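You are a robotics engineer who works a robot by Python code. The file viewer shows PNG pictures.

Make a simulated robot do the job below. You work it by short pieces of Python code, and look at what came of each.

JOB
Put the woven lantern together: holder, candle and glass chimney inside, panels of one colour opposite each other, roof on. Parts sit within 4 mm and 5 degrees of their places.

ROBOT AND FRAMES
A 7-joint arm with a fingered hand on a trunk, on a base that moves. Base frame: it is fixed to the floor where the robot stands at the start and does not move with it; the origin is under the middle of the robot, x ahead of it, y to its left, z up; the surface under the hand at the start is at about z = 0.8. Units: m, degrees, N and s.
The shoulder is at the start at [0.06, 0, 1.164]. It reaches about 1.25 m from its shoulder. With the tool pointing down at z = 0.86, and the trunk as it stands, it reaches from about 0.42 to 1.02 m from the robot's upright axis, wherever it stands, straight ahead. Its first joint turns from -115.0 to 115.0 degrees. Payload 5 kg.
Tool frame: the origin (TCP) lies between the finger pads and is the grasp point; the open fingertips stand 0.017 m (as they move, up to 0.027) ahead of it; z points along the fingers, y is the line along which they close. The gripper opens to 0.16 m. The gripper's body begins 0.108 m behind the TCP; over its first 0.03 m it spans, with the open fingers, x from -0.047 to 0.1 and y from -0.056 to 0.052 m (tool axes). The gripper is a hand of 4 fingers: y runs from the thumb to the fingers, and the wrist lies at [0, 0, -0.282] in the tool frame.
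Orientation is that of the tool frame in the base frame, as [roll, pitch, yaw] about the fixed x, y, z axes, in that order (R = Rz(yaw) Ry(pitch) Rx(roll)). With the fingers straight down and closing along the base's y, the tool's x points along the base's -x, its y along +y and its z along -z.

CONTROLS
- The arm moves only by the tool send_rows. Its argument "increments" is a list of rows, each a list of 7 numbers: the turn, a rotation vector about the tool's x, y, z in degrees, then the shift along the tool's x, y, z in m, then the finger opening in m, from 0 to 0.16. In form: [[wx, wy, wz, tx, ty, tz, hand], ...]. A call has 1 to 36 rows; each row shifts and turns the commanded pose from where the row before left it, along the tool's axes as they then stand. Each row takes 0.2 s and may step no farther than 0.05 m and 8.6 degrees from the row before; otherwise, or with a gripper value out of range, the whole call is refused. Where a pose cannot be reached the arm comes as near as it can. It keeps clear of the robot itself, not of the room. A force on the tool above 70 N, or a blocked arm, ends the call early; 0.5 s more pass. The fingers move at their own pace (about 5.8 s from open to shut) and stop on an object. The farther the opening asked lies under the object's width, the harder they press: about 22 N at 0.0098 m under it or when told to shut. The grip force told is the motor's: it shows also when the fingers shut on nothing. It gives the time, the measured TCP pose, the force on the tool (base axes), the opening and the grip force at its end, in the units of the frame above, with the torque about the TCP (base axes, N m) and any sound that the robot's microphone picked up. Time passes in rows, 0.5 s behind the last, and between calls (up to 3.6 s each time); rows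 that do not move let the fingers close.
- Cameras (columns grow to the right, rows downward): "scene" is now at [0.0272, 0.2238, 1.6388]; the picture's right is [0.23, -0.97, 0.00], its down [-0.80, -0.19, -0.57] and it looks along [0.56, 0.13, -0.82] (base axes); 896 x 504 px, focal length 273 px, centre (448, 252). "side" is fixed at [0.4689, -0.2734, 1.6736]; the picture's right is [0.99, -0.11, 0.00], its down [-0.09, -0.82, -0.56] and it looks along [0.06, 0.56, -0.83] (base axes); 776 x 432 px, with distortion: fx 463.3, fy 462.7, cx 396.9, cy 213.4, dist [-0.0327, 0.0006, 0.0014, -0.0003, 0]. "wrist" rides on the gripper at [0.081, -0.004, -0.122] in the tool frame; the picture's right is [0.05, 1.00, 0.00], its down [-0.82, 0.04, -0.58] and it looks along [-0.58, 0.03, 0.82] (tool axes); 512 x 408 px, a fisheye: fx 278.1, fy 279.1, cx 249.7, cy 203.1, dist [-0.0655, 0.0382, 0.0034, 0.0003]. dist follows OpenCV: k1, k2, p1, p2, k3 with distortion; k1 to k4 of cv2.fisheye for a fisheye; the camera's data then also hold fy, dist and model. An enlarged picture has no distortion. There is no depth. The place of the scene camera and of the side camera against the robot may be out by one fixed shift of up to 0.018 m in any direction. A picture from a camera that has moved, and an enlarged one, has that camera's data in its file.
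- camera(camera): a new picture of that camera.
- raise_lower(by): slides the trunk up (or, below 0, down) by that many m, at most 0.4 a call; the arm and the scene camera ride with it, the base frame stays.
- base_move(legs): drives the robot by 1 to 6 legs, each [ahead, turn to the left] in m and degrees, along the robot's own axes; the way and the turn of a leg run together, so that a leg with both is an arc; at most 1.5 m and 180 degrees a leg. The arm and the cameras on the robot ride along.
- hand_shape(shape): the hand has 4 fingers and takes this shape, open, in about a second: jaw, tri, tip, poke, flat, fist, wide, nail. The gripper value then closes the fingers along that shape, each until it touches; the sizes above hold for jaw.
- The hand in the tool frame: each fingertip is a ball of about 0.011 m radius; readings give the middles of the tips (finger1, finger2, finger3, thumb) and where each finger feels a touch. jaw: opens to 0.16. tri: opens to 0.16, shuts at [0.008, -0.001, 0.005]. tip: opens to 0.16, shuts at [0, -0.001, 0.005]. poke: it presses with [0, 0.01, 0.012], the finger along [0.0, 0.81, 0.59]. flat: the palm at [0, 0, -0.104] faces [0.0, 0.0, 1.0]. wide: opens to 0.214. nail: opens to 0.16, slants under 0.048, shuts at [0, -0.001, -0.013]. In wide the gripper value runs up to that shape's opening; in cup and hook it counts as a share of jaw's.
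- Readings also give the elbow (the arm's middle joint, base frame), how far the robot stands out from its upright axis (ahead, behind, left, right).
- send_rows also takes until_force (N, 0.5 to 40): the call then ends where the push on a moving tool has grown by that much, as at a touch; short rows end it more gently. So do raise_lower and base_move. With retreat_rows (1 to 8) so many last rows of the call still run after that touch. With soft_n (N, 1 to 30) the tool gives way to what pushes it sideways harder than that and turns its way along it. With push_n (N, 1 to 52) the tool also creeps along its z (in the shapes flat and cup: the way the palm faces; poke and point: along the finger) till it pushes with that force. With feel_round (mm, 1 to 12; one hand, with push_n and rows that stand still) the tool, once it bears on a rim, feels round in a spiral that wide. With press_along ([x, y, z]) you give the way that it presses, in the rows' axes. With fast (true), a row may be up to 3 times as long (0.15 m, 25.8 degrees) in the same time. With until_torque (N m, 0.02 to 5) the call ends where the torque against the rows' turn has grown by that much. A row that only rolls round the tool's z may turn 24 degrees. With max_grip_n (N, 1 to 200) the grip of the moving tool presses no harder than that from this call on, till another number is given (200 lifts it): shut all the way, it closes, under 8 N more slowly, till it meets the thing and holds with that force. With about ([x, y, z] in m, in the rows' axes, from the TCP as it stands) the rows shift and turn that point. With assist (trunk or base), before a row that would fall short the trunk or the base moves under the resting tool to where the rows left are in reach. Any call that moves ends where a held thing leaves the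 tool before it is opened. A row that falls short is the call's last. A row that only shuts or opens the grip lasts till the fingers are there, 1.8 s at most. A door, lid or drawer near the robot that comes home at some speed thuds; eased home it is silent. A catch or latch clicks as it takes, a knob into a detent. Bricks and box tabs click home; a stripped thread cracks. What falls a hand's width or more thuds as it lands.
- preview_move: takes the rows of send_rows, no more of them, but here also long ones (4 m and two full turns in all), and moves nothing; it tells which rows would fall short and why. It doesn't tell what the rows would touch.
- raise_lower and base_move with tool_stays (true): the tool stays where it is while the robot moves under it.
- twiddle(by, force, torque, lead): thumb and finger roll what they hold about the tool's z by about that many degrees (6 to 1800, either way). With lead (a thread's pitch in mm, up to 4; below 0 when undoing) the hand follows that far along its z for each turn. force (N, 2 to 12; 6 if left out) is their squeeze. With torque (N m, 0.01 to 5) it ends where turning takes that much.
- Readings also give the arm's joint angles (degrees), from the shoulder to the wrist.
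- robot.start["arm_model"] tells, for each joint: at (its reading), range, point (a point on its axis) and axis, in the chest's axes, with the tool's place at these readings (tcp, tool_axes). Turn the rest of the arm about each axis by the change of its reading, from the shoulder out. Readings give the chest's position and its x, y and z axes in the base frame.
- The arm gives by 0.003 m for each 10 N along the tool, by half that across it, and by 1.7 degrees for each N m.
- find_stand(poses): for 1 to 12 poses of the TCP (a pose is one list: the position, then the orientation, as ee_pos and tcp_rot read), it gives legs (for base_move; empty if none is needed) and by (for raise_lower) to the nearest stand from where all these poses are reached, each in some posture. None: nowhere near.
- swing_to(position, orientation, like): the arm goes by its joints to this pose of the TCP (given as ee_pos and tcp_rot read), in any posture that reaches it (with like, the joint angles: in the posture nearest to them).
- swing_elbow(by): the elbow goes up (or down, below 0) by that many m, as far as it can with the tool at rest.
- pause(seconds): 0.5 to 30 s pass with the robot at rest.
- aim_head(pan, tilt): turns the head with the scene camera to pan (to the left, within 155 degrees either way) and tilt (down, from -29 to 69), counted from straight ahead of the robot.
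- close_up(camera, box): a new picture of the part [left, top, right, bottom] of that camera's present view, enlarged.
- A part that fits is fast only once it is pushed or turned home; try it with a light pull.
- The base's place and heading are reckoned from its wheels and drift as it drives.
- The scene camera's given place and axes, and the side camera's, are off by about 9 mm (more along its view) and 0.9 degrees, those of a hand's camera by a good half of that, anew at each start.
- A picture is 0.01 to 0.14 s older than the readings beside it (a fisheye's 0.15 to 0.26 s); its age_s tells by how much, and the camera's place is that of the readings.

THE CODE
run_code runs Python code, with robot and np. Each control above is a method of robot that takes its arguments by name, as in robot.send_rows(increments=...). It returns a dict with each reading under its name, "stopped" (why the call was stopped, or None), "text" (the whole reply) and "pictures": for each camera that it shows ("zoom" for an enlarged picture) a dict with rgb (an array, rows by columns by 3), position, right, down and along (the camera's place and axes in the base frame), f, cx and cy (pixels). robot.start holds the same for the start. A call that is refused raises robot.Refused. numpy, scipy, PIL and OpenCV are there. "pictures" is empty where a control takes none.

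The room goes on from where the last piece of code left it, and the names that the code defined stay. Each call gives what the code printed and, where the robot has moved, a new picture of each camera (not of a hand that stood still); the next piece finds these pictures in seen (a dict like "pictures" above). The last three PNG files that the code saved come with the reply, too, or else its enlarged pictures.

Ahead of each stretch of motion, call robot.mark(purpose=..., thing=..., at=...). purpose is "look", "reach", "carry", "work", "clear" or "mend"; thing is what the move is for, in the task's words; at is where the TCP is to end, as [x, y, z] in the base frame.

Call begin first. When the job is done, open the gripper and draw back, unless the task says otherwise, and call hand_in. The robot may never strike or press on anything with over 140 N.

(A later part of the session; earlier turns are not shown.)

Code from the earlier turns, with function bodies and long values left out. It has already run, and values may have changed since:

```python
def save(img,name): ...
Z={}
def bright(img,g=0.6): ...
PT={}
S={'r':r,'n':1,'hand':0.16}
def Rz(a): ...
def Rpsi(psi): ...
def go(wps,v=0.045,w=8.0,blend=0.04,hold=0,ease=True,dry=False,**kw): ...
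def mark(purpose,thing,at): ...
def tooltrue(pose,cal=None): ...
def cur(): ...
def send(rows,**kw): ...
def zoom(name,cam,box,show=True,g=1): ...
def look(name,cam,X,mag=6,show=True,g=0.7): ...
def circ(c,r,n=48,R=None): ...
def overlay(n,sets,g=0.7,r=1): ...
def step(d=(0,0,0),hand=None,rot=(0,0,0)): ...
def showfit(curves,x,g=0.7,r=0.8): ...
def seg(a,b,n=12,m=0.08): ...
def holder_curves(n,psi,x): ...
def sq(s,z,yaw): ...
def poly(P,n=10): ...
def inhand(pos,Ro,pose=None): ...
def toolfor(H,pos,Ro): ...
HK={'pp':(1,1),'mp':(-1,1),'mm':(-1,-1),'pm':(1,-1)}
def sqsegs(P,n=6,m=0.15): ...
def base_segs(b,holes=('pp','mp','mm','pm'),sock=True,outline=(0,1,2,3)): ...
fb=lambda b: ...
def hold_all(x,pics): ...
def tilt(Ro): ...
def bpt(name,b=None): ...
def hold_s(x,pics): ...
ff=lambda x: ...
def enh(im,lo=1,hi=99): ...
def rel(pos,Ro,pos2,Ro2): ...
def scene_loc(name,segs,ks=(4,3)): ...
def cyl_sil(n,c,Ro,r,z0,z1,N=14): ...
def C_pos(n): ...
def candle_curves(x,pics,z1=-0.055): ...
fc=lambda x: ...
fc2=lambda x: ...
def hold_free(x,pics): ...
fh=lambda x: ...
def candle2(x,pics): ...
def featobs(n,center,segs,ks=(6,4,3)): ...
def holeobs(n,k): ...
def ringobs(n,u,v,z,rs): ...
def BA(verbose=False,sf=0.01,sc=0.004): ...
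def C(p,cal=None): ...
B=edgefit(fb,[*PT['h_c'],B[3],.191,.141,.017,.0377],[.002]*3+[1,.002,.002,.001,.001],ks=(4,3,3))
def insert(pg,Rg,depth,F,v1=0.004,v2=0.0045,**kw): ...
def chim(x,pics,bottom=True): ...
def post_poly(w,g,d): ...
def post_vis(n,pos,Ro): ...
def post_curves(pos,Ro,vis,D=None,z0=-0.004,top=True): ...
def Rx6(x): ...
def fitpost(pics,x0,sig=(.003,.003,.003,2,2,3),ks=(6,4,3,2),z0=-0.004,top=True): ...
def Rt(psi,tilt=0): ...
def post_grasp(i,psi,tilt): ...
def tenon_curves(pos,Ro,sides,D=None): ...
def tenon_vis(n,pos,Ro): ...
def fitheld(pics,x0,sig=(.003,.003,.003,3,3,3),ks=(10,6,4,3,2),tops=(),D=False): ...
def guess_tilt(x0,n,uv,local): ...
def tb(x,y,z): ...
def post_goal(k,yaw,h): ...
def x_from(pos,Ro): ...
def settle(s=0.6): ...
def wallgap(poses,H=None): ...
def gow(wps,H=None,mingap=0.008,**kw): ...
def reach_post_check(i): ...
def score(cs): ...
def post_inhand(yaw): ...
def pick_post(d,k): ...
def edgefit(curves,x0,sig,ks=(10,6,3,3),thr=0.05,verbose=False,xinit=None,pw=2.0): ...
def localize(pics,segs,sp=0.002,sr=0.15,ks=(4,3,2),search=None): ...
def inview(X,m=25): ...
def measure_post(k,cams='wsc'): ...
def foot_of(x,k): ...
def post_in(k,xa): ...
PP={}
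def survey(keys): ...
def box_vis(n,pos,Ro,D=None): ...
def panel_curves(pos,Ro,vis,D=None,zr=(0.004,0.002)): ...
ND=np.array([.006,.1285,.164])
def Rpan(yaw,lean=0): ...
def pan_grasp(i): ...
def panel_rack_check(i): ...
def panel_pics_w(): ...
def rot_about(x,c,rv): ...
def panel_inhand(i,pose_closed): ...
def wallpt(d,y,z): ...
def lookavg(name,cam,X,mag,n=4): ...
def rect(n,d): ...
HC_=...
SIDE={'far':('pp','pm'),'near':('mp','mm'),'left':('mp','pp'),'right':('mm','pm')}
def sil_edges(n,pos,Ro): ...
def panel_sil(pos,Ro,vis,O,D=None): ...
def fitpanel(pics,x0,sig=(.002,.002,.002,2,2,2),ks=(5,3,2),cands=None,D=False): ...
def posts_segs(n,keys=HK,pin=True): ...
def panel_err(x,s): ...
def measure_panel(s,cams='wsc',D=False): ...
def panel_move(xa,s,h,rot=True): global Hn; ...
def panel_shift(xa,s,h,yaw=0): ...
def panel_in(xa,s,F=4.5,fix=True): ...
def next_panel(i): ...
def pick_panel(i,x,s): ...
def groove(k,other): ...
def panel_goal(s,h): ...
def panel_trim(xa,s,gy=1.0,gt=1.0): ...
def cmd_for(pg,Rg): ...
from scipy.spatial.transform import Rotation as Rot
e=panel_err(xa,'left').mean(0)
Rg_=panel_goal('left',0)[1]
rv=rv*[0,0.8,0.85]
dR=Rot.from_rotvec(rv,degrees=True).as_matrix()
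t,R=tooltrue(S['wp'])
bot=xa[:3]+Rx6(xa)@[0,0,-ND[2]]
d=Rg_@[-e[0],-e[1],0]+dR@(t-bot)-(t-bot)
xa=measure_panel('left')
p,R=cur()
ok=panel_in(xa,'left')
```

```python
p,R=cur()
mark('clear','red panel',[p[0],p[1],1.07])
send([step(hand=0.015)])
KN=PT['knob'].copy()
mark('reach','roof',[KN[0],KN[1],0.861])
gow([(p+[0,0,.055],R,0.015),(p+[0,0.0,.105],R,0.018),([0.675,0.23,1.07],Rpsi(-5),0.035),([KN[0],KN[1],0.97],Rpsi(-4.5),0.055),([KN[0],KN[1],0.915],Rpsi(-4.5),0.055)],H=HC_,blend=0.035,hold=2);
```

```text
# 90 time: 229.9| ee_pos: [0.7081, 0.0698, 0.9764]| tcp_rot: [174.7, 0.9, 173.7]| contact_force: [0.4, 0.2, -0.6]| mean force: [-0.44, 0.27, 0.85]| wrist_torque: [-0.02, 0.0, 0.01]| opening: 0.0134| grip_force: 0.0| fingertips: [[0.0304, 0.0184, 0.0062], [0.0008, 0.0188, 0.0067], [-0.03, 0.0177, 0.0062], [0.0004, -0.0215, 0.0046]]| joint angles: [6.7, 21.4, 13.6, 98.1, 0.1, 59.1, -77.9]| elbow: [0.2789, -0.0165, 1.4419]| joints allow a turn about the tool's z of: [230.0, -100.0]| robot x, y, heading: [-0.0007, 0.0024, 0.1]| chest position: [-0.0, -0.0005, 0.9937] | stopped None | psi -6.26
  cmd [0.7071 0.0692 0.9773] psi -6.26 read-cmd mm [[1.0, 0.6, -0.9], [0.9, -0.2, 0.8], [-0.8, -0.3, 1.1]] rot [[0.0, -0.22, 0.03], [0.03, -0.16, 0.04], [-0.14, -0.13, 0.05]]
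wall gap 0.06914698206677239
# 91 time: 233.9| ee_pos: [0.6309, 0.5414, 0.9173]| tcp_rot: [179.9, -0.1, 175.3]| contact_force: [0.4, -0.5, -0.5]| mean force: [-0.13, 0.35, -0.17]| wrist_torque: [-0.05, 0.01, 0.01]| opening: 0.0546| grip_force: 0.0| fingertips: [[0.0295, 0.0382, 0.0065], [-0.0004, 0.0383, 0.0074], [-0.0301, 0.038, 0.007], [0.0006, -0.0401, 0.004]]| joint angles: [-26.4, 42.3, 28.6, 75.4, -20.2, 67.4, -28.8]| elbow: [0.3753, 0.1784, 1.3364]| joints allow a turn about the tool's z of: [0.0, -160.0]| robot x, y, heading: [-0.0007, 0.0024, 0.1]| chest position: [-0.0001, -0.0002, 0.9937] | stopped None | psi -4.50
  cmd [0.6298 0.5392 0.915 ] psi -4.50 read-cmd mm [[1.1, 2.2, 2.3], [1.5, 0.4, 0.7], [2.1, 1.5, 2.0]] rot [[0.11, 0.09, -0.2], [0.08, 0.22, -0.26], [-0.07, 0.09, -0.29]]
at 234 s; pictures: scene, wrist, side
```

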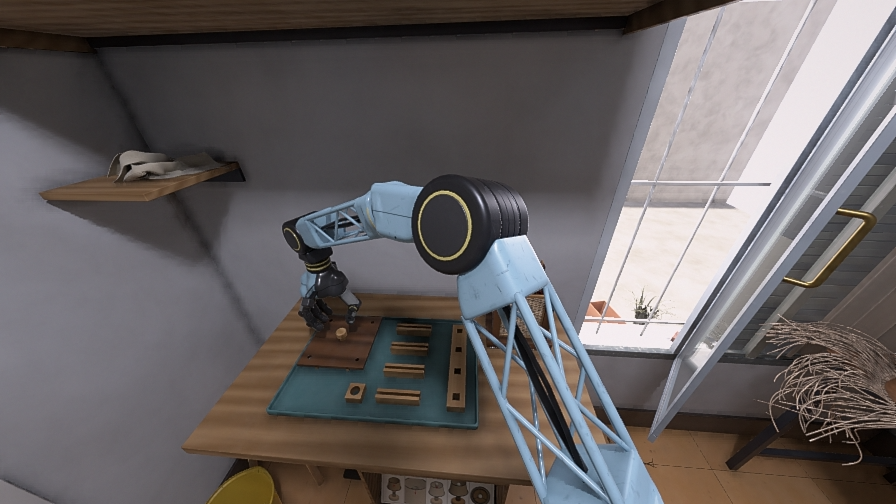

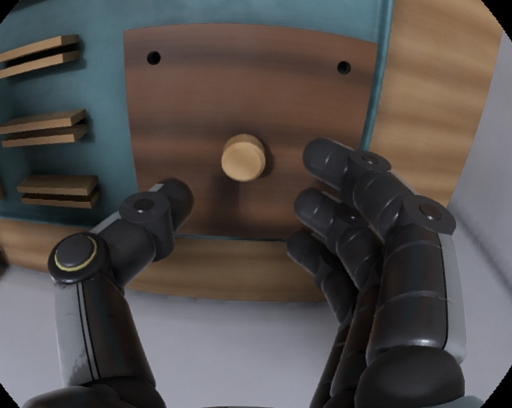

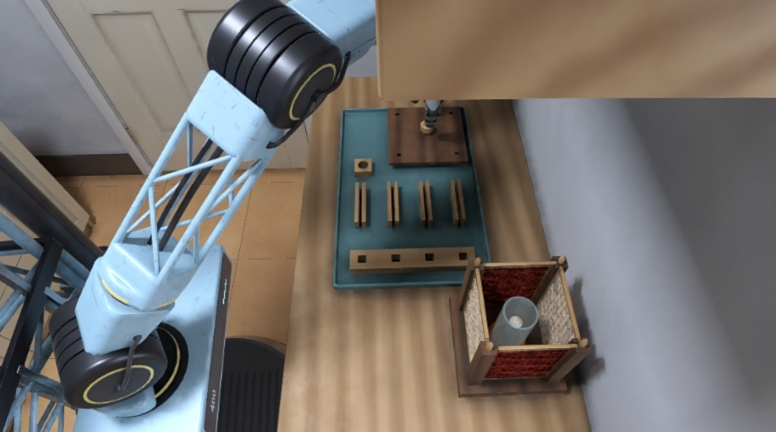

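```python
n=S['n']
zoom(f'w{n}_r','wrist',[105,5,395,255],show=False);look(f'w{n}_k','wrist',KN,5,show=False)
look(f's{n}_r','side',KN-[0,0,.025],6,show=False);look(f'c{n}_r','scene',KN-[0,0,.025],6,show=False)
RD=np.array([.19,.14,.0055,.030,.015,.0095])
SG={'pp':(1,1),'mp':(-1,1),'mm':(-1,-1),'pm':(1,-1)}
def roof_curves(x,spec,D=None):
    D=RD if D is None else D;Ro=Rx6(x);out=[];h=D[0]/2
    for m,what in spec.items():
        L=[]
        for w_ in what.split():
            if w_ in SG: L.append(circ([SG[w_][0]*D[1]/2,SG[w_][1]*D[1]/2,0],D[2],20))
            elif w_=='knob': L.append(circ([0,0,D[3]],D[4],36))
            else:
                z=-D[5] if w_[0]=='_' else 0;ka,kb=SIDE[w_.strip('_')];L.append(seg([SG[ka][0]*h,SG[ka][1]*h,z],[SG[kb][0]*h,SG[kb][1]*h,z],30,.03))
        out+=[(m,X@Ro.T+x[:3]) for X in L]
    return out
x0=np.array([.6301,.5393,.8335,0,0,-4.4])
spec={f'w{n}_r':'near left right far mm mp knob',f's{n}_r':'near right _right far mm pm mp',f'c{n}_r':'near _near right mm mp pm knob'}
f=lambda x:roof_curves(x,spec)
ims=showfit(f,x0)
for i,im in enumerate(ims): save(im,'abc'[i]+'.png')
```

```text
at 234 s; pictures: a.png, b.png, c.png
```

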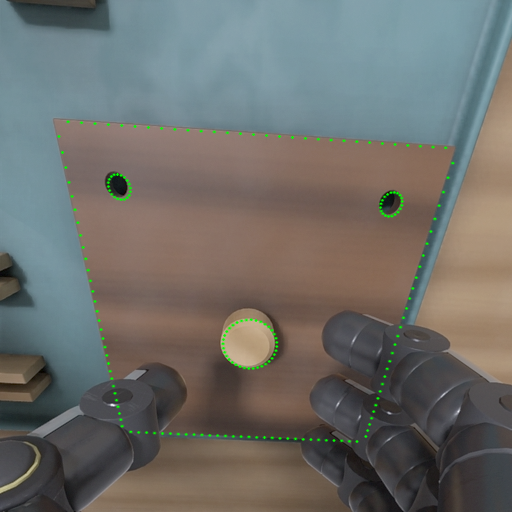

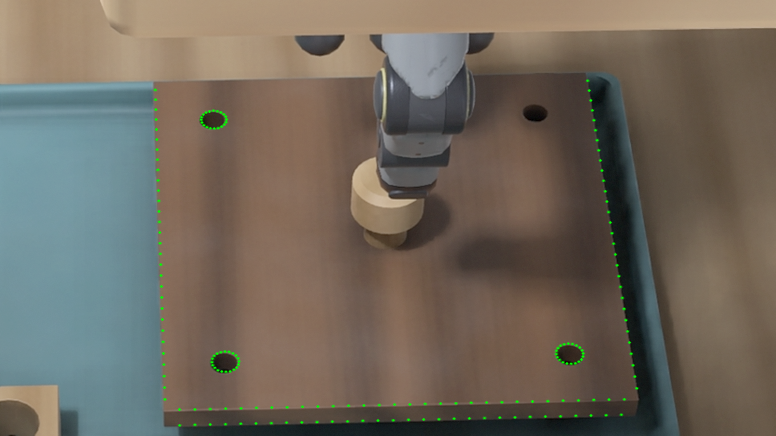

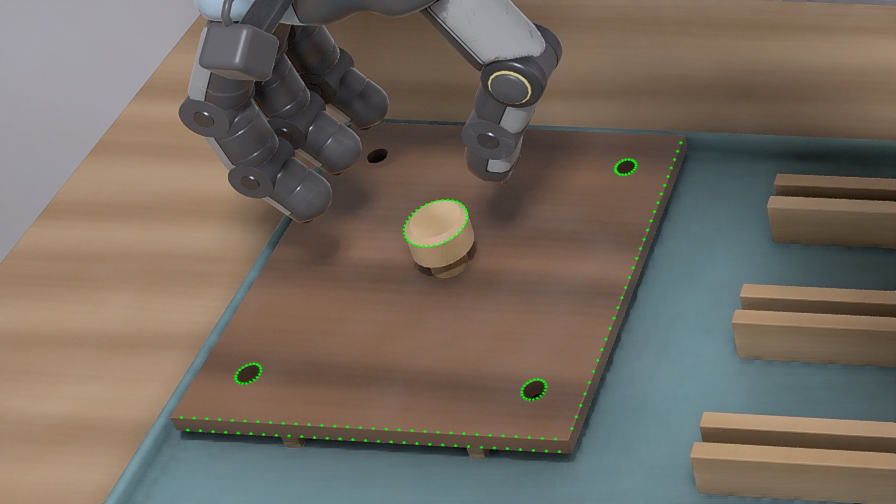

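```python
spec={f's{n}_r':'near right _right far left mm pm mp pp',f'c{n}_r':'near _near right mm mp pm pp knob'}
f=lambda x:roof_curves(x[:6],spec,x[6:])
x=edgefit(f,[*x0,*RD],[.002]*3+[.3,.3,1]+[.001]*6,ks=(5,3,2));print(x.round(4),S['fit'])
XR=x[:6]
localize([f'w{n}_r',f'w{n}_k'],[X for _,X in roof_curves(XR,{'a':'near left right far mm mp knob'},x[6:])])
t,R=tooltrue(S['wp']);print(t,cur()[0],Rot.from_matrix(R@cur()[1].T).as_rotvec(degrees=True))
spec2={f'w{n}_r':'near left right far mm mp knob',f'w{n}_k':'knob'}
save(np.hstack(showfit(lambda y:roof_curves(y,spec2,x[6:]),XR)),'a.png')
look(f's{n}_L','side',B[:3]+[0,0,.12],3,show=False)
save(overlay(f's{n}_L',[np.vstack(posts_segs(f's{n}_L'))],r=.5),'b.png');save(bright(Z[f's{n}_L']['rgb'],.7),'c.png')
```

```text
[ 0.6297  0.5388  0.8335 -0.035   0.0012 -4.429   0.1907  0.1405  0.0053  0.0303  0.015   0.0095] (436, 435, 429, 0.24)
  loc wrist91 [ 0.2384  0.5826 -0.0491] [-0.0149 -0.0249 -0.0081] (232, 227, 204, 0.25)
[0.6316 0.5409 0.9163] [0.6298 0.5392 0.915 ] [ 0.0277  0.1173 -0.2588]
at 234 s; pictures: a.png, b.png, c.png
```

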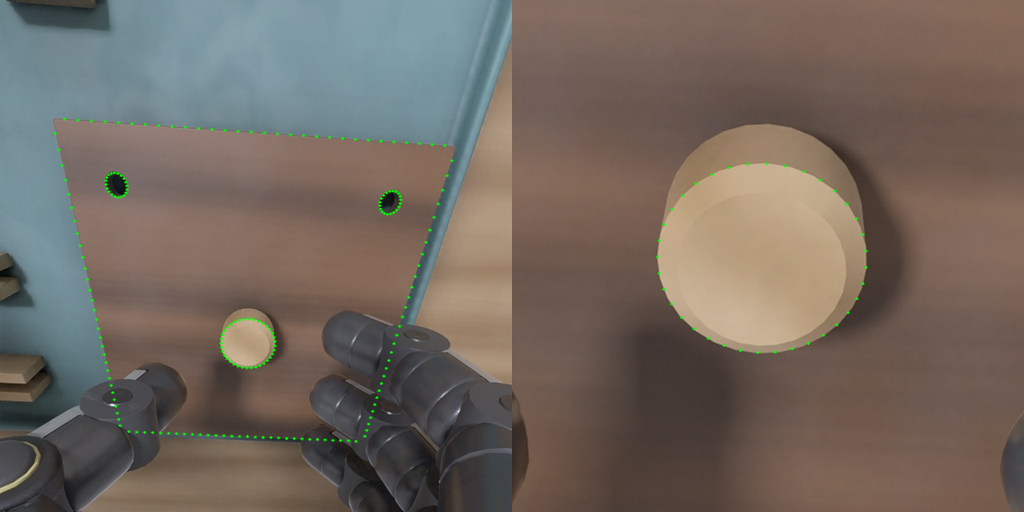

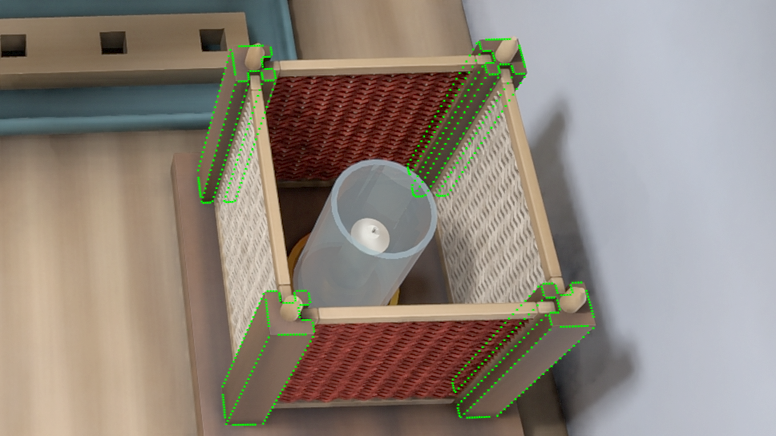

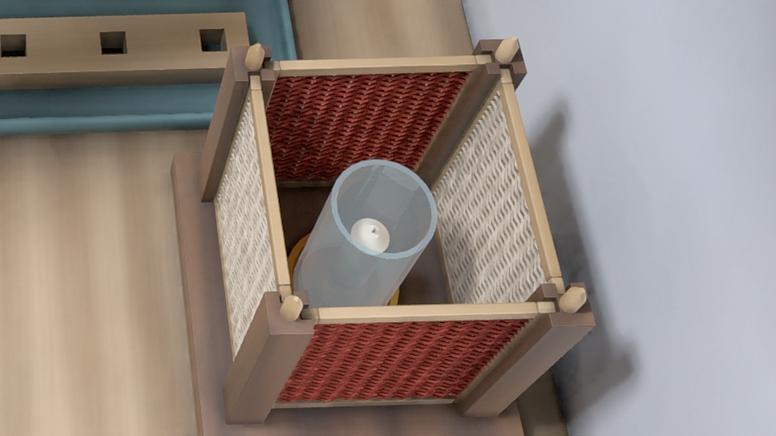

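```python
RD=np.array([.1902,.1402,.0053,.0303,.015,.0095])
Rg=Rpsi(-4.5);pg=np.array([XR[0],XR[1],0.8615])+Rg@[0,0.001,0]
pc,Rc=cmd_for(pg,Rg);pc=pg+(pc-pg)*0.7;print(pc)
go([(pc+[0,0,.02],Rc,0.05),(pc,Rc,0.044)],v=0.025,blend=0.01,hold=2)
n=S['n'];zoom(f'w{n}_r','wrist',[55,0,450,240],show=False);look(f'w{n}_k','wrist',KN,4,show=False)
for k in('mm','mp'): look(f'w{n}_{k}','wrist',XR[:3]+Rx6(XR)@[-.075,SG[k][1]*.075,0],5,show=False)
localize([f'w{n}_r',f'w{n}_k',f'w{n}_mm',f'w{n}_mp'],[X for _,X in roof_curves(XR,{'a':'near left right mm mp knob'},x[6:])])
t,R=tooltrue(S['wp']);print(t,pg,'knob top in tool',(XR[:3]+[0,0,RD[3]]-t)@R)
spec2={f'w{n}_r':'near left right far mm mp knob',f'w{n}_k':'knob',f'w{n}_mm':'near right mm'}
save(np.hstack(showfit(lambda y:roof_curves(y,spec2,x[6:]),XR)),'a.png')
look(f's{n}_r','side',KN-[0,0,.01],6);look(f'c{n}_r','scene',KN-[0,0,.01],6);
```

```text
[0.6286 0.5386 0.8606]
# 92 time: 235.3| ee_pos: [0.63, 0.5388, 0.8626]| tcp_rot: [179.9, -0.1, 175.3]| contact_force: [0.6, -0.3, 0.5]| mean force: [-0.12, 0.18, -0.31]| wrist_torque: [-0.03, 0.03, 0.0]| opening: 0.043| grip_force: 0.1| fingertips: [[0.0304, 0.0327, 0.0053], [0.0003, 0.0328, 0.0073], [-0.0301, 0.032, 0.0074], [-0.0004, -0.0346, 0.0038]]| joint angles: [-26.8, 44.6, 27.5, 78.4, -21.3, 62.2, -27.8]| elbow: [0.3864, 0.1882, 1.322]| joints allow a turn about the tool's z of: [0.0, -160.0]| robot x, y, heading: [-0.0007, 0.0024, 0.1]| chest position: [-0.0, -0.0003, 0.9937] | stopped None | psi -4.50
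  cmd [0.6286 0.5386 0.8606] psi -4.50 read-cmd mm [[1.4, 0.2, 2.0], [0.7, 0.6, 0.6], [0.3, 1.7, 0.4]] rot [[0.11, 0.09, -0.2], [0.08, 0.18, -0.24], [-0.02, 0.18, -0.17]]
  loc wrist92 [0.3916 0.269  0.5445] [-0.0266  0.0478  0.001 ] (362, 276, 215, 0.31)
[0.6297 0.5396 0.862 ] [0.6298 0.5398 0.8615] knob top in tool [-0.     -0.0008 -0.0018]
at 235 s; pictures: scene, wrist, side, a.png, s92_r.png, c92_r.png
```

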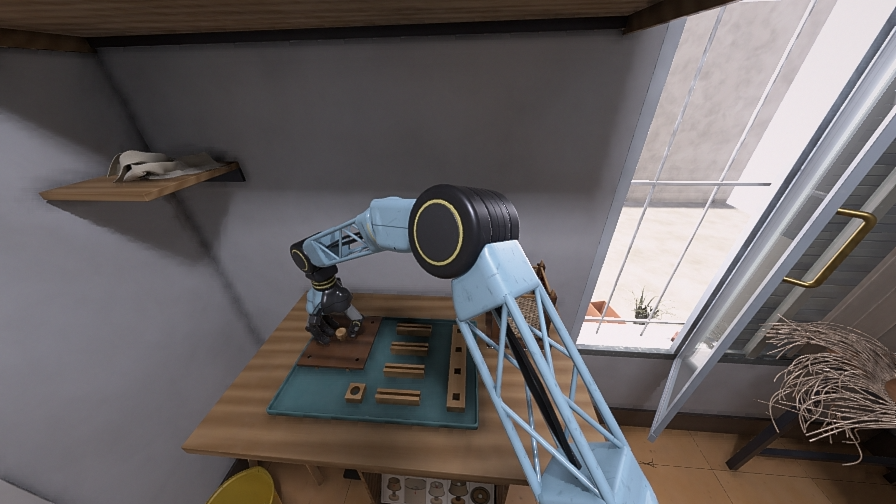

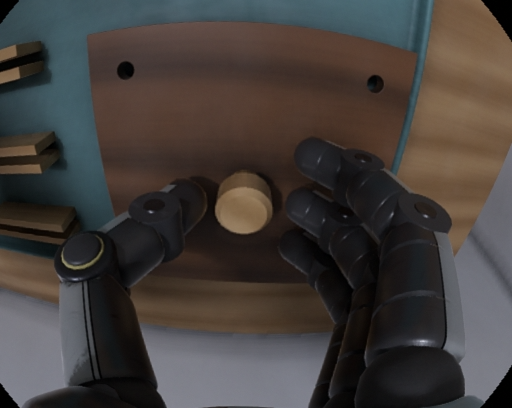

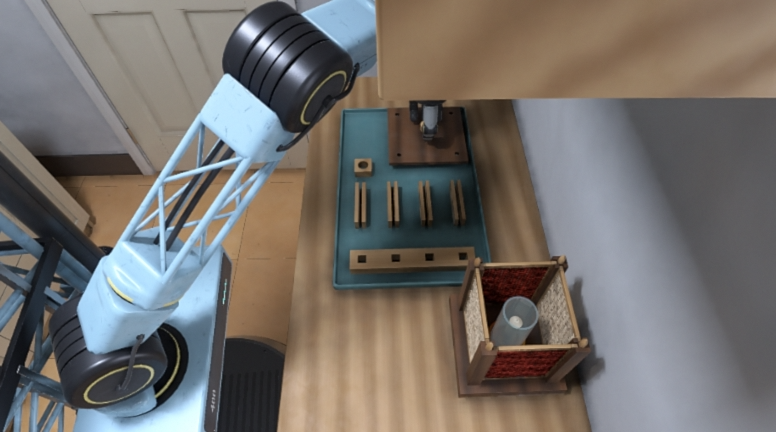

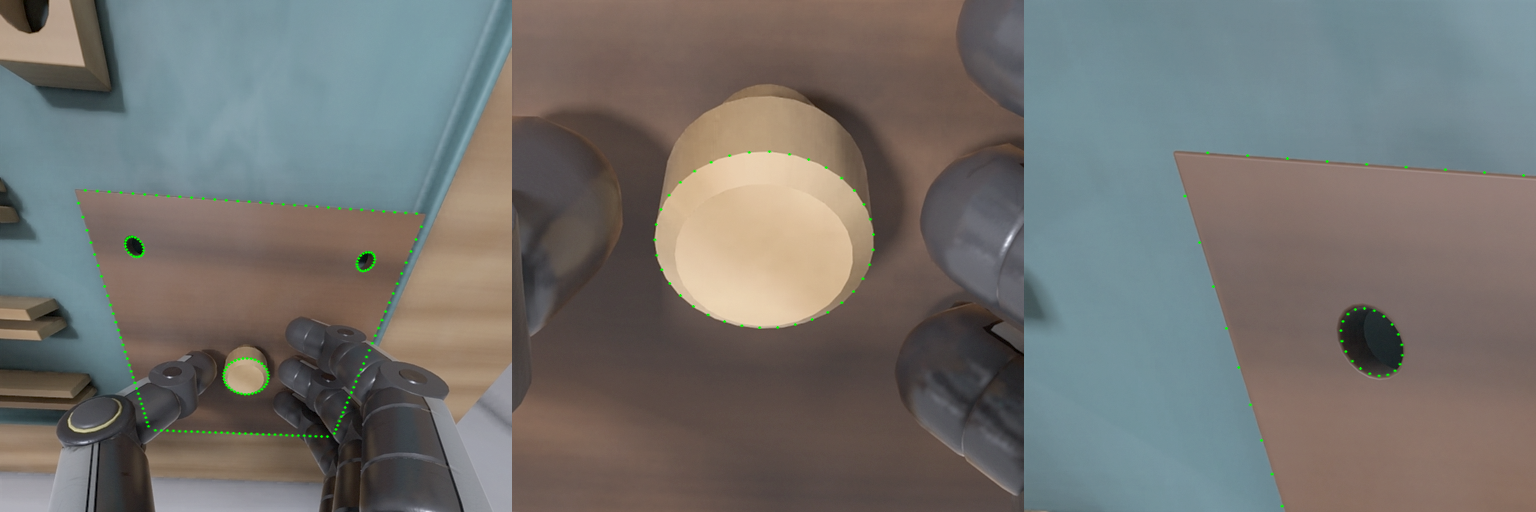

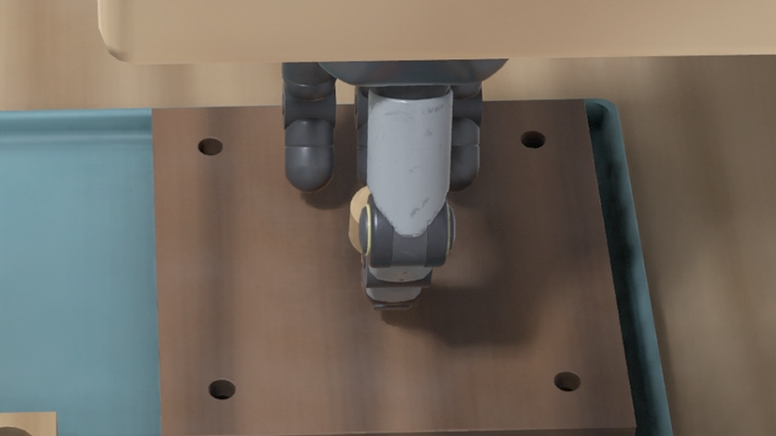

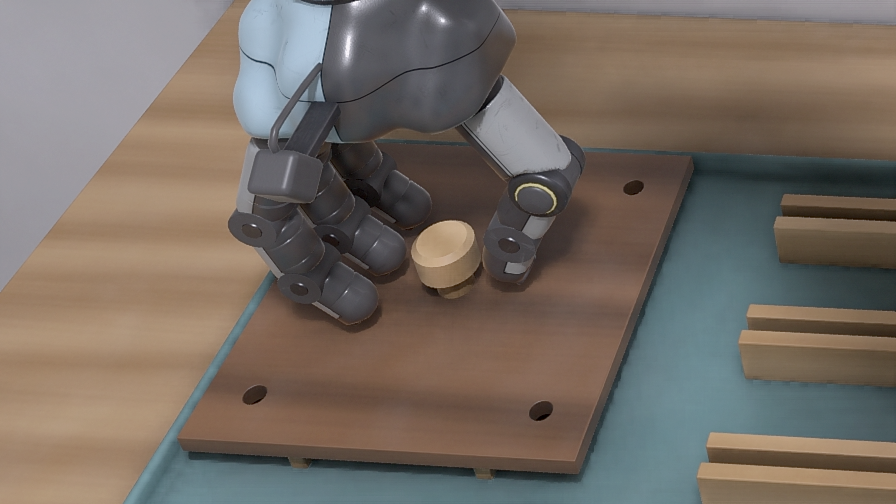

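```python
HR=inhand(XR[:3],Rx6(XR))
r=send([step(hand=0.017),step()])
print(r['opening'],r['grip_force'])
if 0.024<r['opening']<0.033 and r['grip_force']>12:
    mark('carry','roof',[B[0],B[1],1.038])
    send([step([0,0,.004]),step([0,0,.008]),step([0,0,.012]),step([0,0,.012]),step(),step()])
n=S['n'];look(f's{n}_r','side',KN+[0,0,.0],6);look(f'c{n}_r','scene',KN+[0,0,.0],6);
```

```text
# 93 time: 237.5| ee_pos: [0.63, 0.5389, 0.8628]| tcp_rot: [179.9, -0.1, 175.3]| contact_force: [0.3, 1.3, -0.3]| mean force: [0.11, -0.08, -0.04]| wrist_torque: [-0.01, -0.01, 0.03]| opening: 0.0433| grip_force: 0.1| fingertips: [[0.0299, 0.0324, 0.006], [-0.0002, 0.0326, 0.0064], [-0.0307, 0.0326, 0.0063], [-0.0007, -0.0353, 0.0051]]| joint angles: [-26.7, 44.5, 27.5, 78.4, -21.3, 62.2, -27.8]| elbow: [0.3864, 0.1882, 1.322]| joints allow a turn about the tool's z of: [0.0, -160.0]| robot x, y, heading: [-0.0007, 0.0024, 0.1]| chest position: [-0.0, -0.0003, 0.9937] | stopped None | psi -4.50
  cmd [0.6286 0.5386 0.8606] psi -4.50 read-cmd mm [[1.4, 0.3, 2.2], [1.9, -0.3, 1.9], [0.4, 1.8, 0.6]] rot [[0.11, 0.09, -0.2], [0.13, 0.09, -0.34], [0.02, 0.18, -0.18]]
0.0433 0.1
at 238 s; pictures: scene, wrist, side, s93_r.png, c93_r.png
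```

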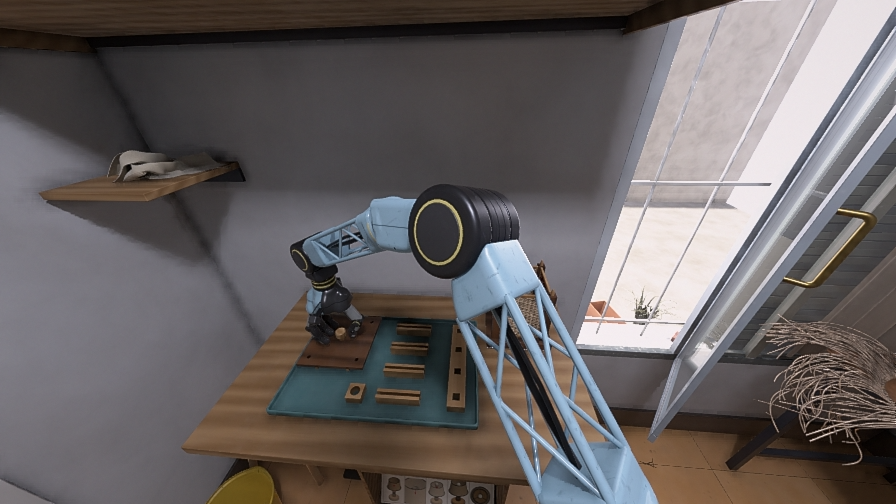

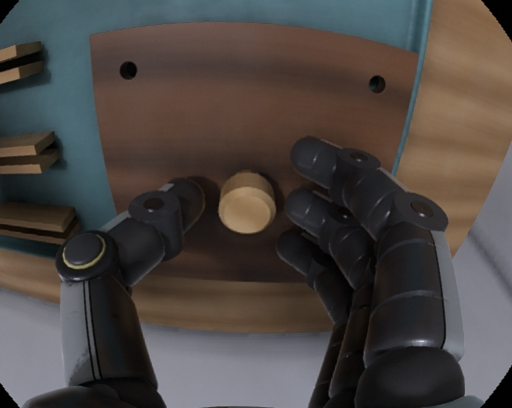

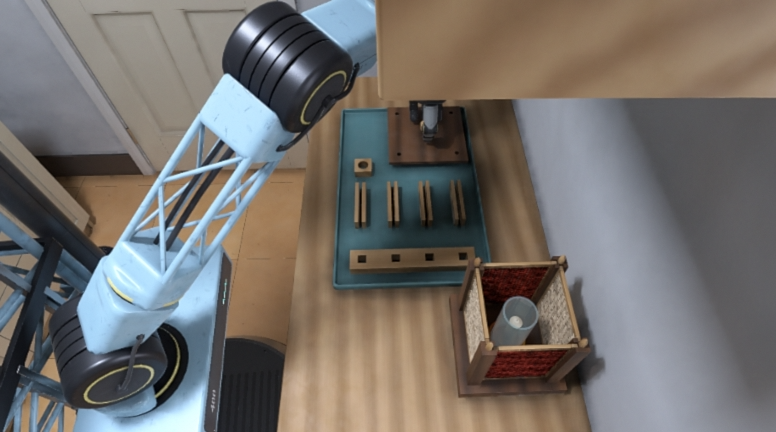

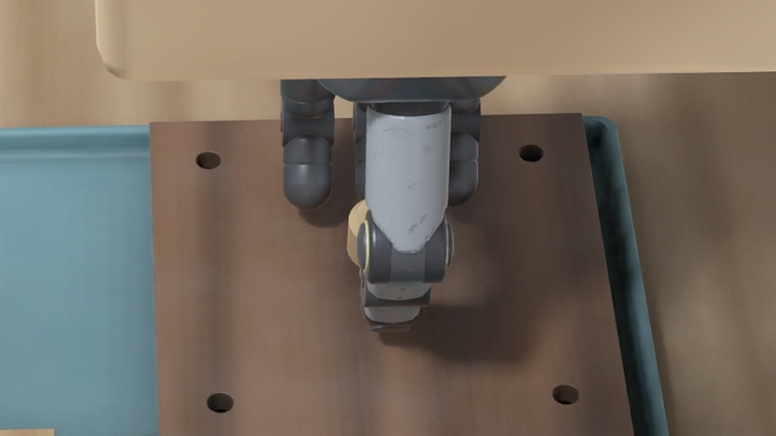

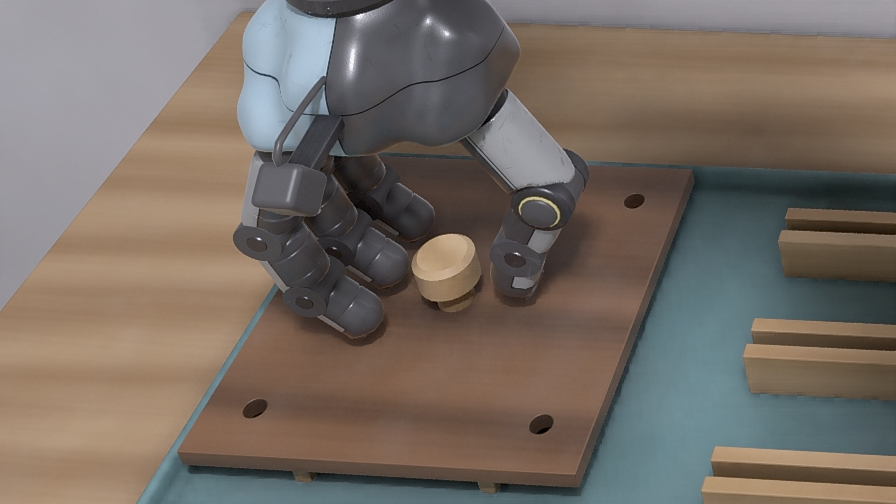

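```python
r=send([step(hand=0.017)])
print(r['opening'],r['grip_force'])
if 0.024<r['opening']<0.034 and r['grip_force']>12:
    mark('carry','roof',[B[0],B[1],1.038])
    send([step([0,0,.004]),step([0,0,.008]),step([0,0,.012]),step([0,0,.012]),step(),step()])
n=S['n'];look(f's{n}_r','side',KN+[0,0,.0],6);look(f'c{n}_r','scene',KN+[0,0,.0],6);
```

```text
# 94 time: 238.8| ee_pos: [0.6301, 0.5385, 0.8631]| tcp_rot: [179.8, -0.1, 175.2]| contact_force: [0.3, -1.5, -0.1]| mean force: [-0.17, -0.32, 0.02]| wrist_torque: [0.05, -0.01, 0.0]| opening: 0.0217| grip_force: 15.2| fingertips: [[0.0305, 0.0133, 0.0043], [0.0, 0.0268, 0.007], [-0.03, 0.0142, 0.0041], [0.0006, -0.0217, 0.0029]]| touch: [-, [0.0005, 0.019, 0.0069], -, [0.0005, -0.0106, 0.0028]]| joint angles: [-26.7, 44.5, 27.6, 78.5, -21.2, 62.0, -27.9]| elbow: [0.3903, 0.1872, 1.3243]| joints allow a turn about the tool's z of: [0.0, -160.0]| robot x, y, heading: [-0.0007, 0.0024, 0.1]| chest position: [-0.0, -0.0004, 0.9937] | stopped None | psi -4.50
  cmd [0.6286 0.5386 0.8606] psi -4.50 read-cmd mm [[1.5, -0.1, 2.5], [0.6, 1.1, 1.5], [-0.1, 1.2, 1.5]] rot [[0.21, 0.08, -0.3], [0.34, 0.15, -0.18], [0.1, 0.12, -0.27]]
0.0217 15.2
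at 239 s; pictures: scene, wrist, side, s94_r.png, c94_r.png
```

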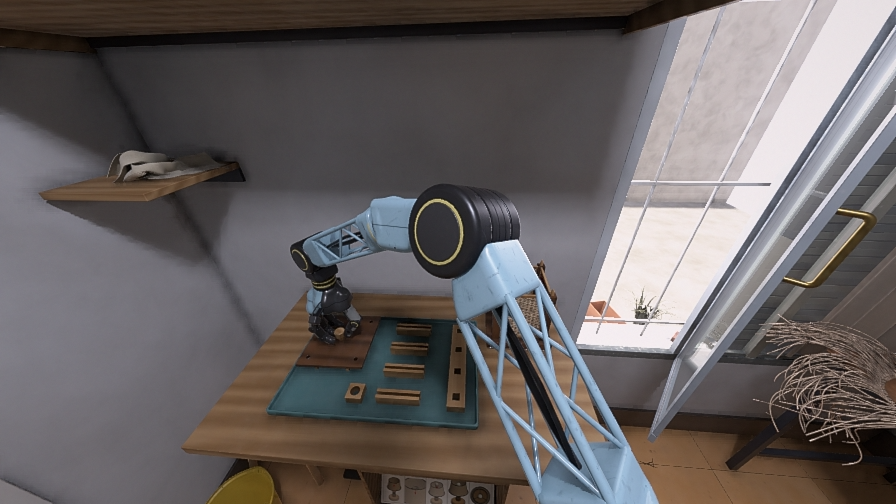

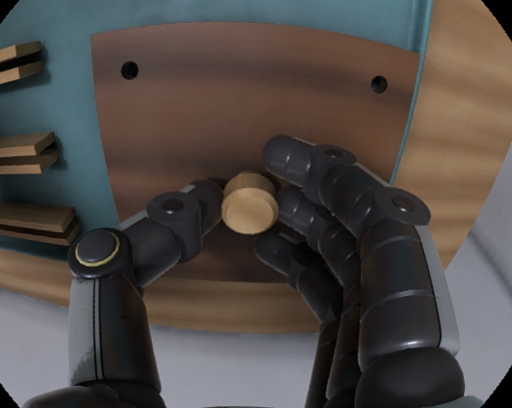

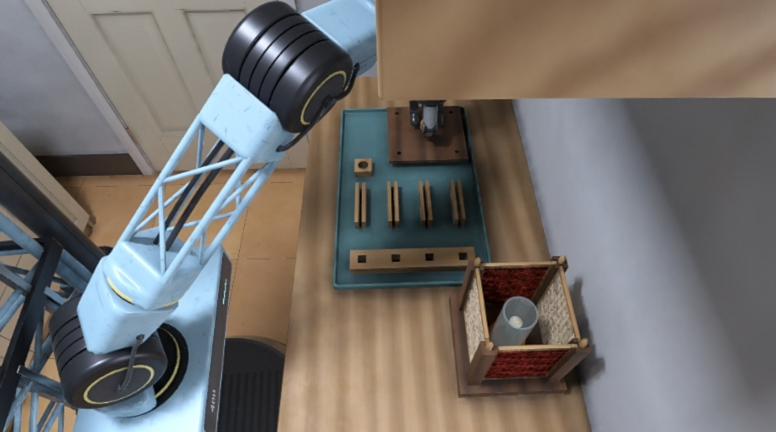

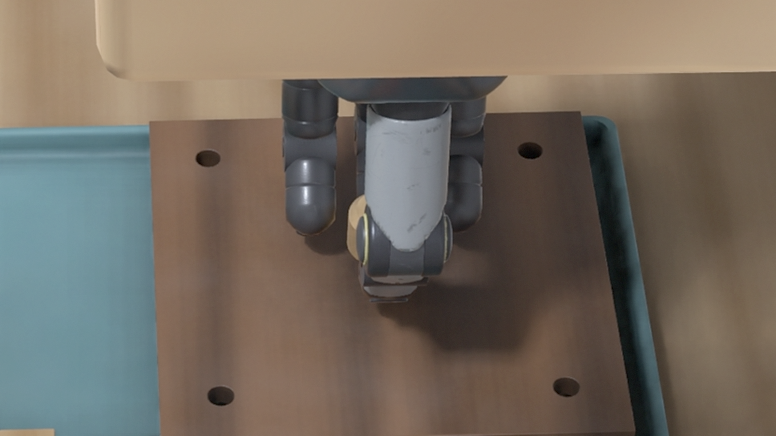

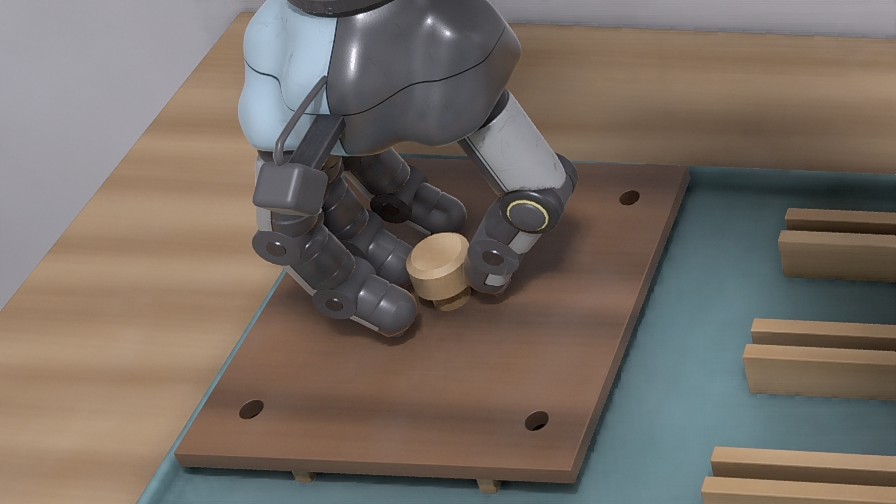

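```python
mark('carry','roof',[B[0],B[1],1.038])
send([step([0,0,.004]),step([0,0,.008]),step([0,0,.014]),step([0,0,.014]),step([0,0,.008]),step(),step()])
def roof_inhand(show=True):
    n=S['n'];t,R=tooltrue(S['wp']);x0=x_from(t+R@HR[0],R@HR[1])
    zoom(f'w{n}_r','wrist',[55,0,450,240],show=False);look(f'w{n}_k','wrist',x0[:3]+[0,0,.03],4,show=False)
    for k in('mm','mp'): look(f'w{n}_{k}','wrist',x0[:3]+Rx6(x0)@[-.075,SG[k][1]*.075,0],5,show=False)
    sp={f'w{n}_r':'near left right mm mp knob'}
    x1=edgefit(lambda y:roof_curves(y,sp),x0,[.003]*3+[2]*3,ks=(8,5,3))
    sp.update({f'w{n}_k':'knob',f'w{n}_mm':'near right mm',f'w{n}_mp':'near left mp'})
    f=lambda y:roof_curves(y,sp)
    x1=edgefit(f,x0,[.003]*3+[2]*3,ks=(8,5,3,2),xinit=x1);print('roof',x1.round(4),S['fit'])
    if show: ims=showfit(f,x1);save(np.vstack([np.hstack(ims[:2]),np.hstack(ims[2:])]),'a.png')
    return x1,sp
RD[2]=.0056
HR=(HR[0]+[0,.004,0],HR[1])
x1,sp=roof_inhand()
n=S['n'];look(f's{n}_r','side',x1[:3],6);look(f'c{n}_r','scene',x1[:3],6);
```

```text
# 95 time: 240.7| ee_pos: [0.6298, 0.5399, 0.9092]| tcp_rot: [179.9, -0.1, 175.3]| contact_force: [0.0, 0.7, -3.2]| mean force: [0.12, -0.03, -1.96]| wrist_torque: [-0.02, 0.01, -0.01]| opening: 0.0206| grip_force: 7.7| fingertips: [[0.0304, 0.0169, 0.0056], [0.0004, 0.0263, 0.0069], [-0.0303, 0.0181, 0.0062], [0.0002, -0.0233, 0.0046]]| touch: [-, [0.0012, 0.0169, 0.0069], -, [-0.0001, -0.0123, 0.0043]]| joint angles: [-26.6, 42.3, 28.2, 76.2, -20.1, 66.4, -28.7]| elbow: [0.3779, 0.18, 1.3378]| joints allow a turn about the tool's z of: [0.0, -160.0]| robot x, y, heading: [-0.0007, 0.0024, 0.1]| chest position: [0.0001, -0.0002, 0.9936] | stopped None | psi -4.50
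  cmd [0.6286 0.5386 0.9086] psi -4.50 read-cmd mm [[1.2, 1.3, 0.6], [1.0, 1.0, 0.1], [0.3, 1.8, 1.5]] rot [[0.11, 0.09, -0.2], [0.15, 0.13, -0.24], [0.04, 0.1, -0.19]]
roof [ 0.6294  0.5418  0.8795 -1.0437  0.0843 -4.1798] (362, 275, 238, 0.27)
at 241 s; pictures: scene, wrist, side, a.png, s95_r.png, c95_r.png
```

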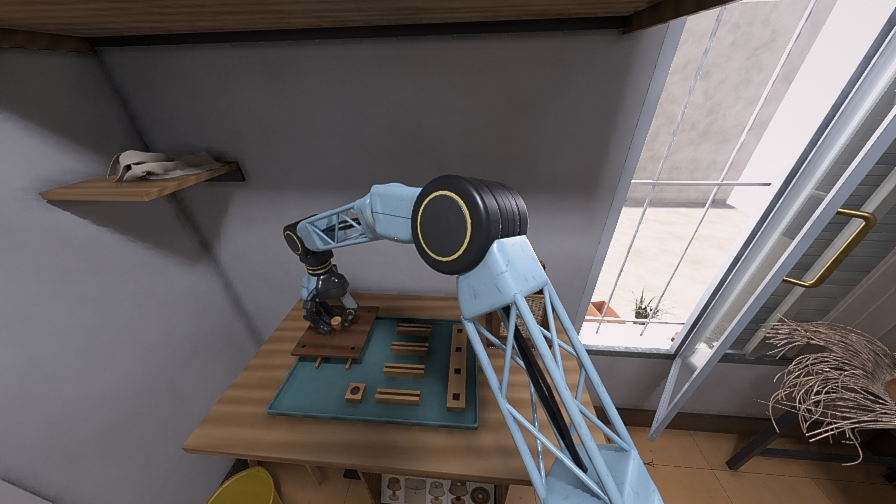

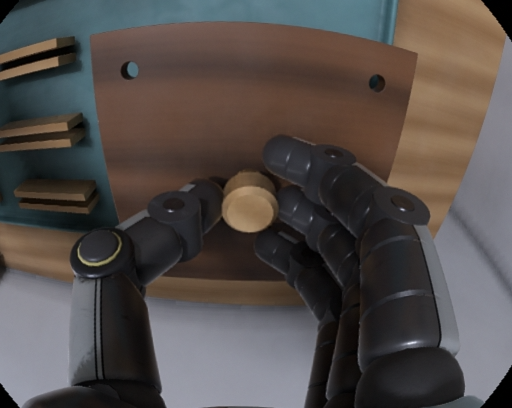

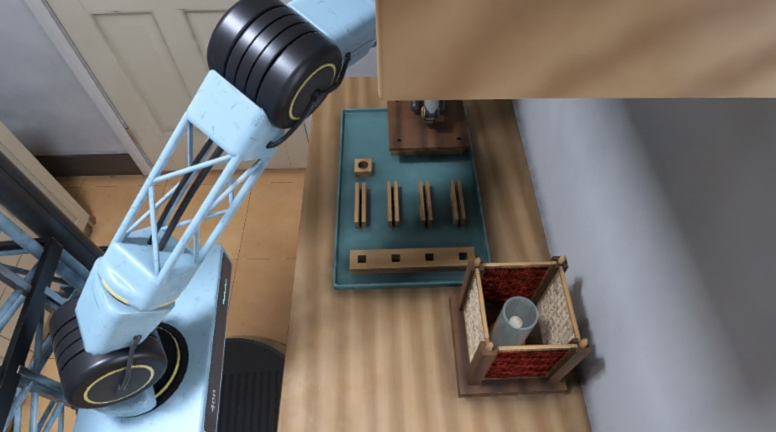

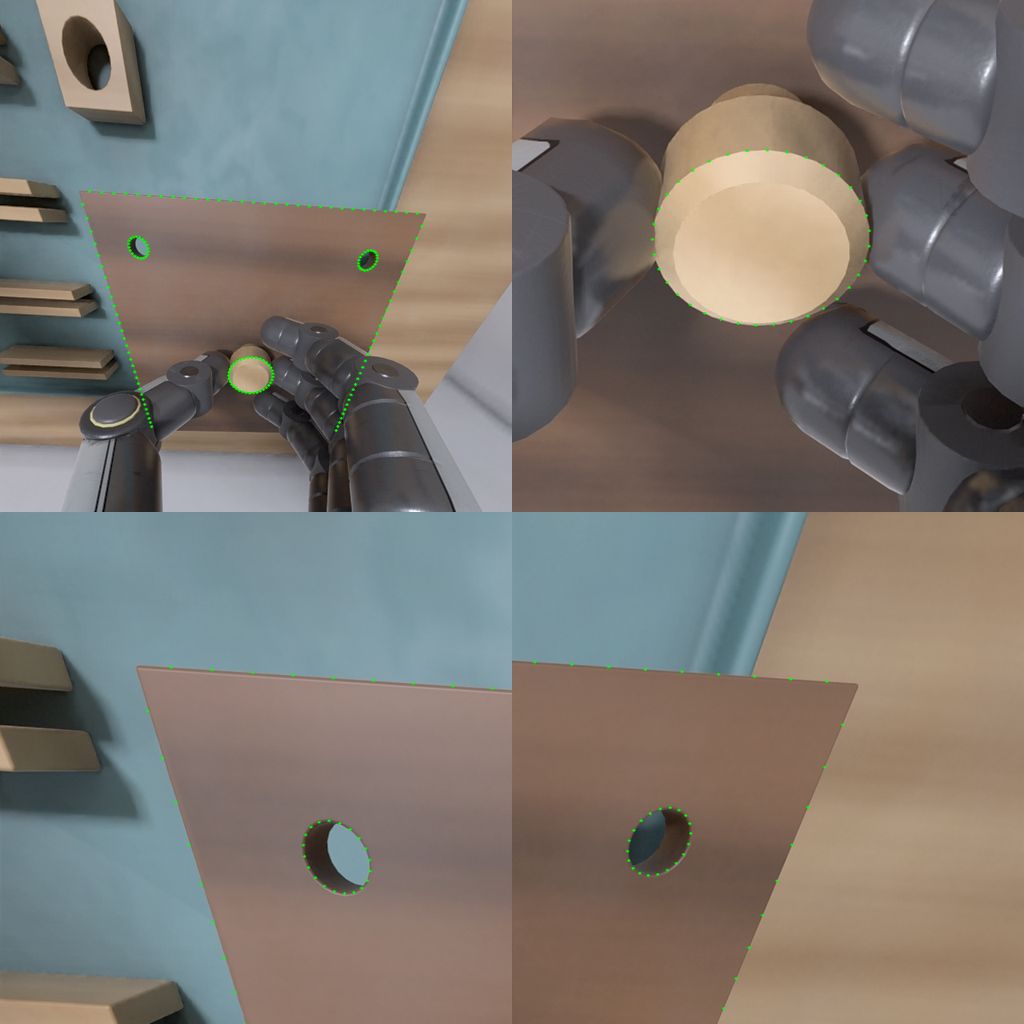

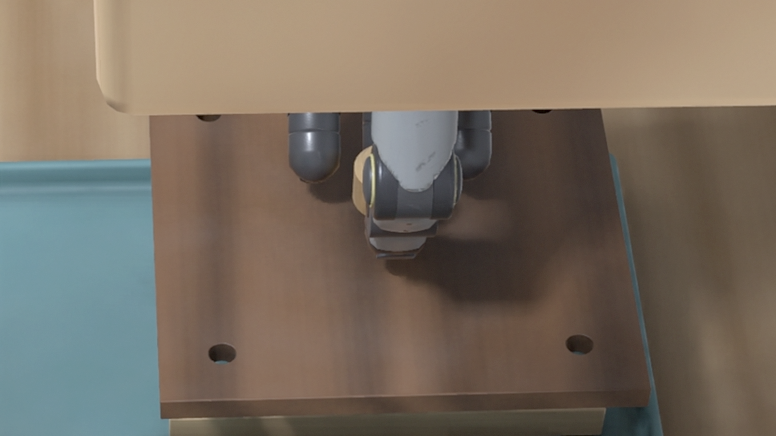

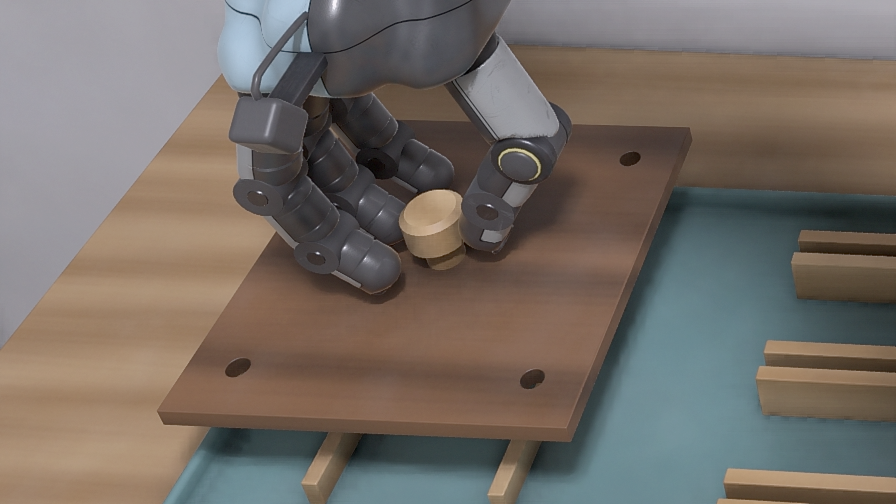

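```python
HR=inhand(x1[:3],Rx6(x1))
PC=np.mean([PP[k][:3] for k in HK],0);RY=-4.55;print(PC)
pg,Rg=toolfor(HR,[PC[0],PC[1],1.041],Rz(RY));print(pg)
p,R=cur()
gow([(p+[0.002,-.02,.10],R,0.011),([0.655,0.33,1.095],Rg,0.011),(pg+[-.001,.035,.022],Rg,0.011),(pg,Rg,0.011)],H=np.vstack([HC_,[[-.096,.1,.03],[-.096,-.1,.03]]]),v=0.035,blend=0.06,hold=2)
x1,sp=roof_inhand()
n=S['n'];look(f's{n}_r','side',x1[:3],3);look(f'c{n}_r','scene',x1[:3],6);
```

```text
[ 0.7009 -0.0012  0.9996]
[ 0.7008 -0.0036  1.0706]
wall gap 0.04042133399951653
# 96 time: 245.5| ee_pos: [0.7026, -0.0043, 1.0733]| tcp_rot: [179.3, -0.2, 174.9]| contact_force: [-0.1, 0.2, -3.2]| mean force: [0.47, -0.51, -2.57]| wrist_torque: [-0.03, 0.01, -0.01]| opening: 0.0166| grip_force: 12.5| fingertips: [[0.0294, 0.013, 0.0041], [-0.0004, 0.0268, 0.0076], [-0.0299, 0.0124, 0.0039], [0.0001, -0.0214, 0.0037]]| touch: [-, [0.001, 0.0191, 0.0073], -, [-0.0008, -0.0108, 0.005]]| joint angles: [19.7, 18.7, 24.4, 90.8, -7.1, 72.3, -79.1]| elbow: [0.2509, -0.0519, 1.456]| joints allow a turn about the tool's z of: [260.0, -50.0]| robot x, y, heading: [-0.0007, 0.0024, 0.1]| chest position: [0.0001, -0.0005, 0.9934] | stopped None | psi -5.08
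  cmd [ 0.7008 -0.0036  1.0706] psi -5.08 read-cmd mm [[1.8, -0.7, 2.7], [0.2, -1.5, 1.4], [0.7, -0.4, 3.1]] rot [[-0.43, 0.12, -0.02], [-0.29, 0.14, -0.09], [-0.36, 0.1, -0.09]]
roof [ 0.7017 -0.0015  1.043  -0.8482  0.0141 -4.33  ] (362, 275, 237, 0.26)
at 246 s; pictures: scene, wrist, side, a.png, s96_r.png, c96_r.png
```

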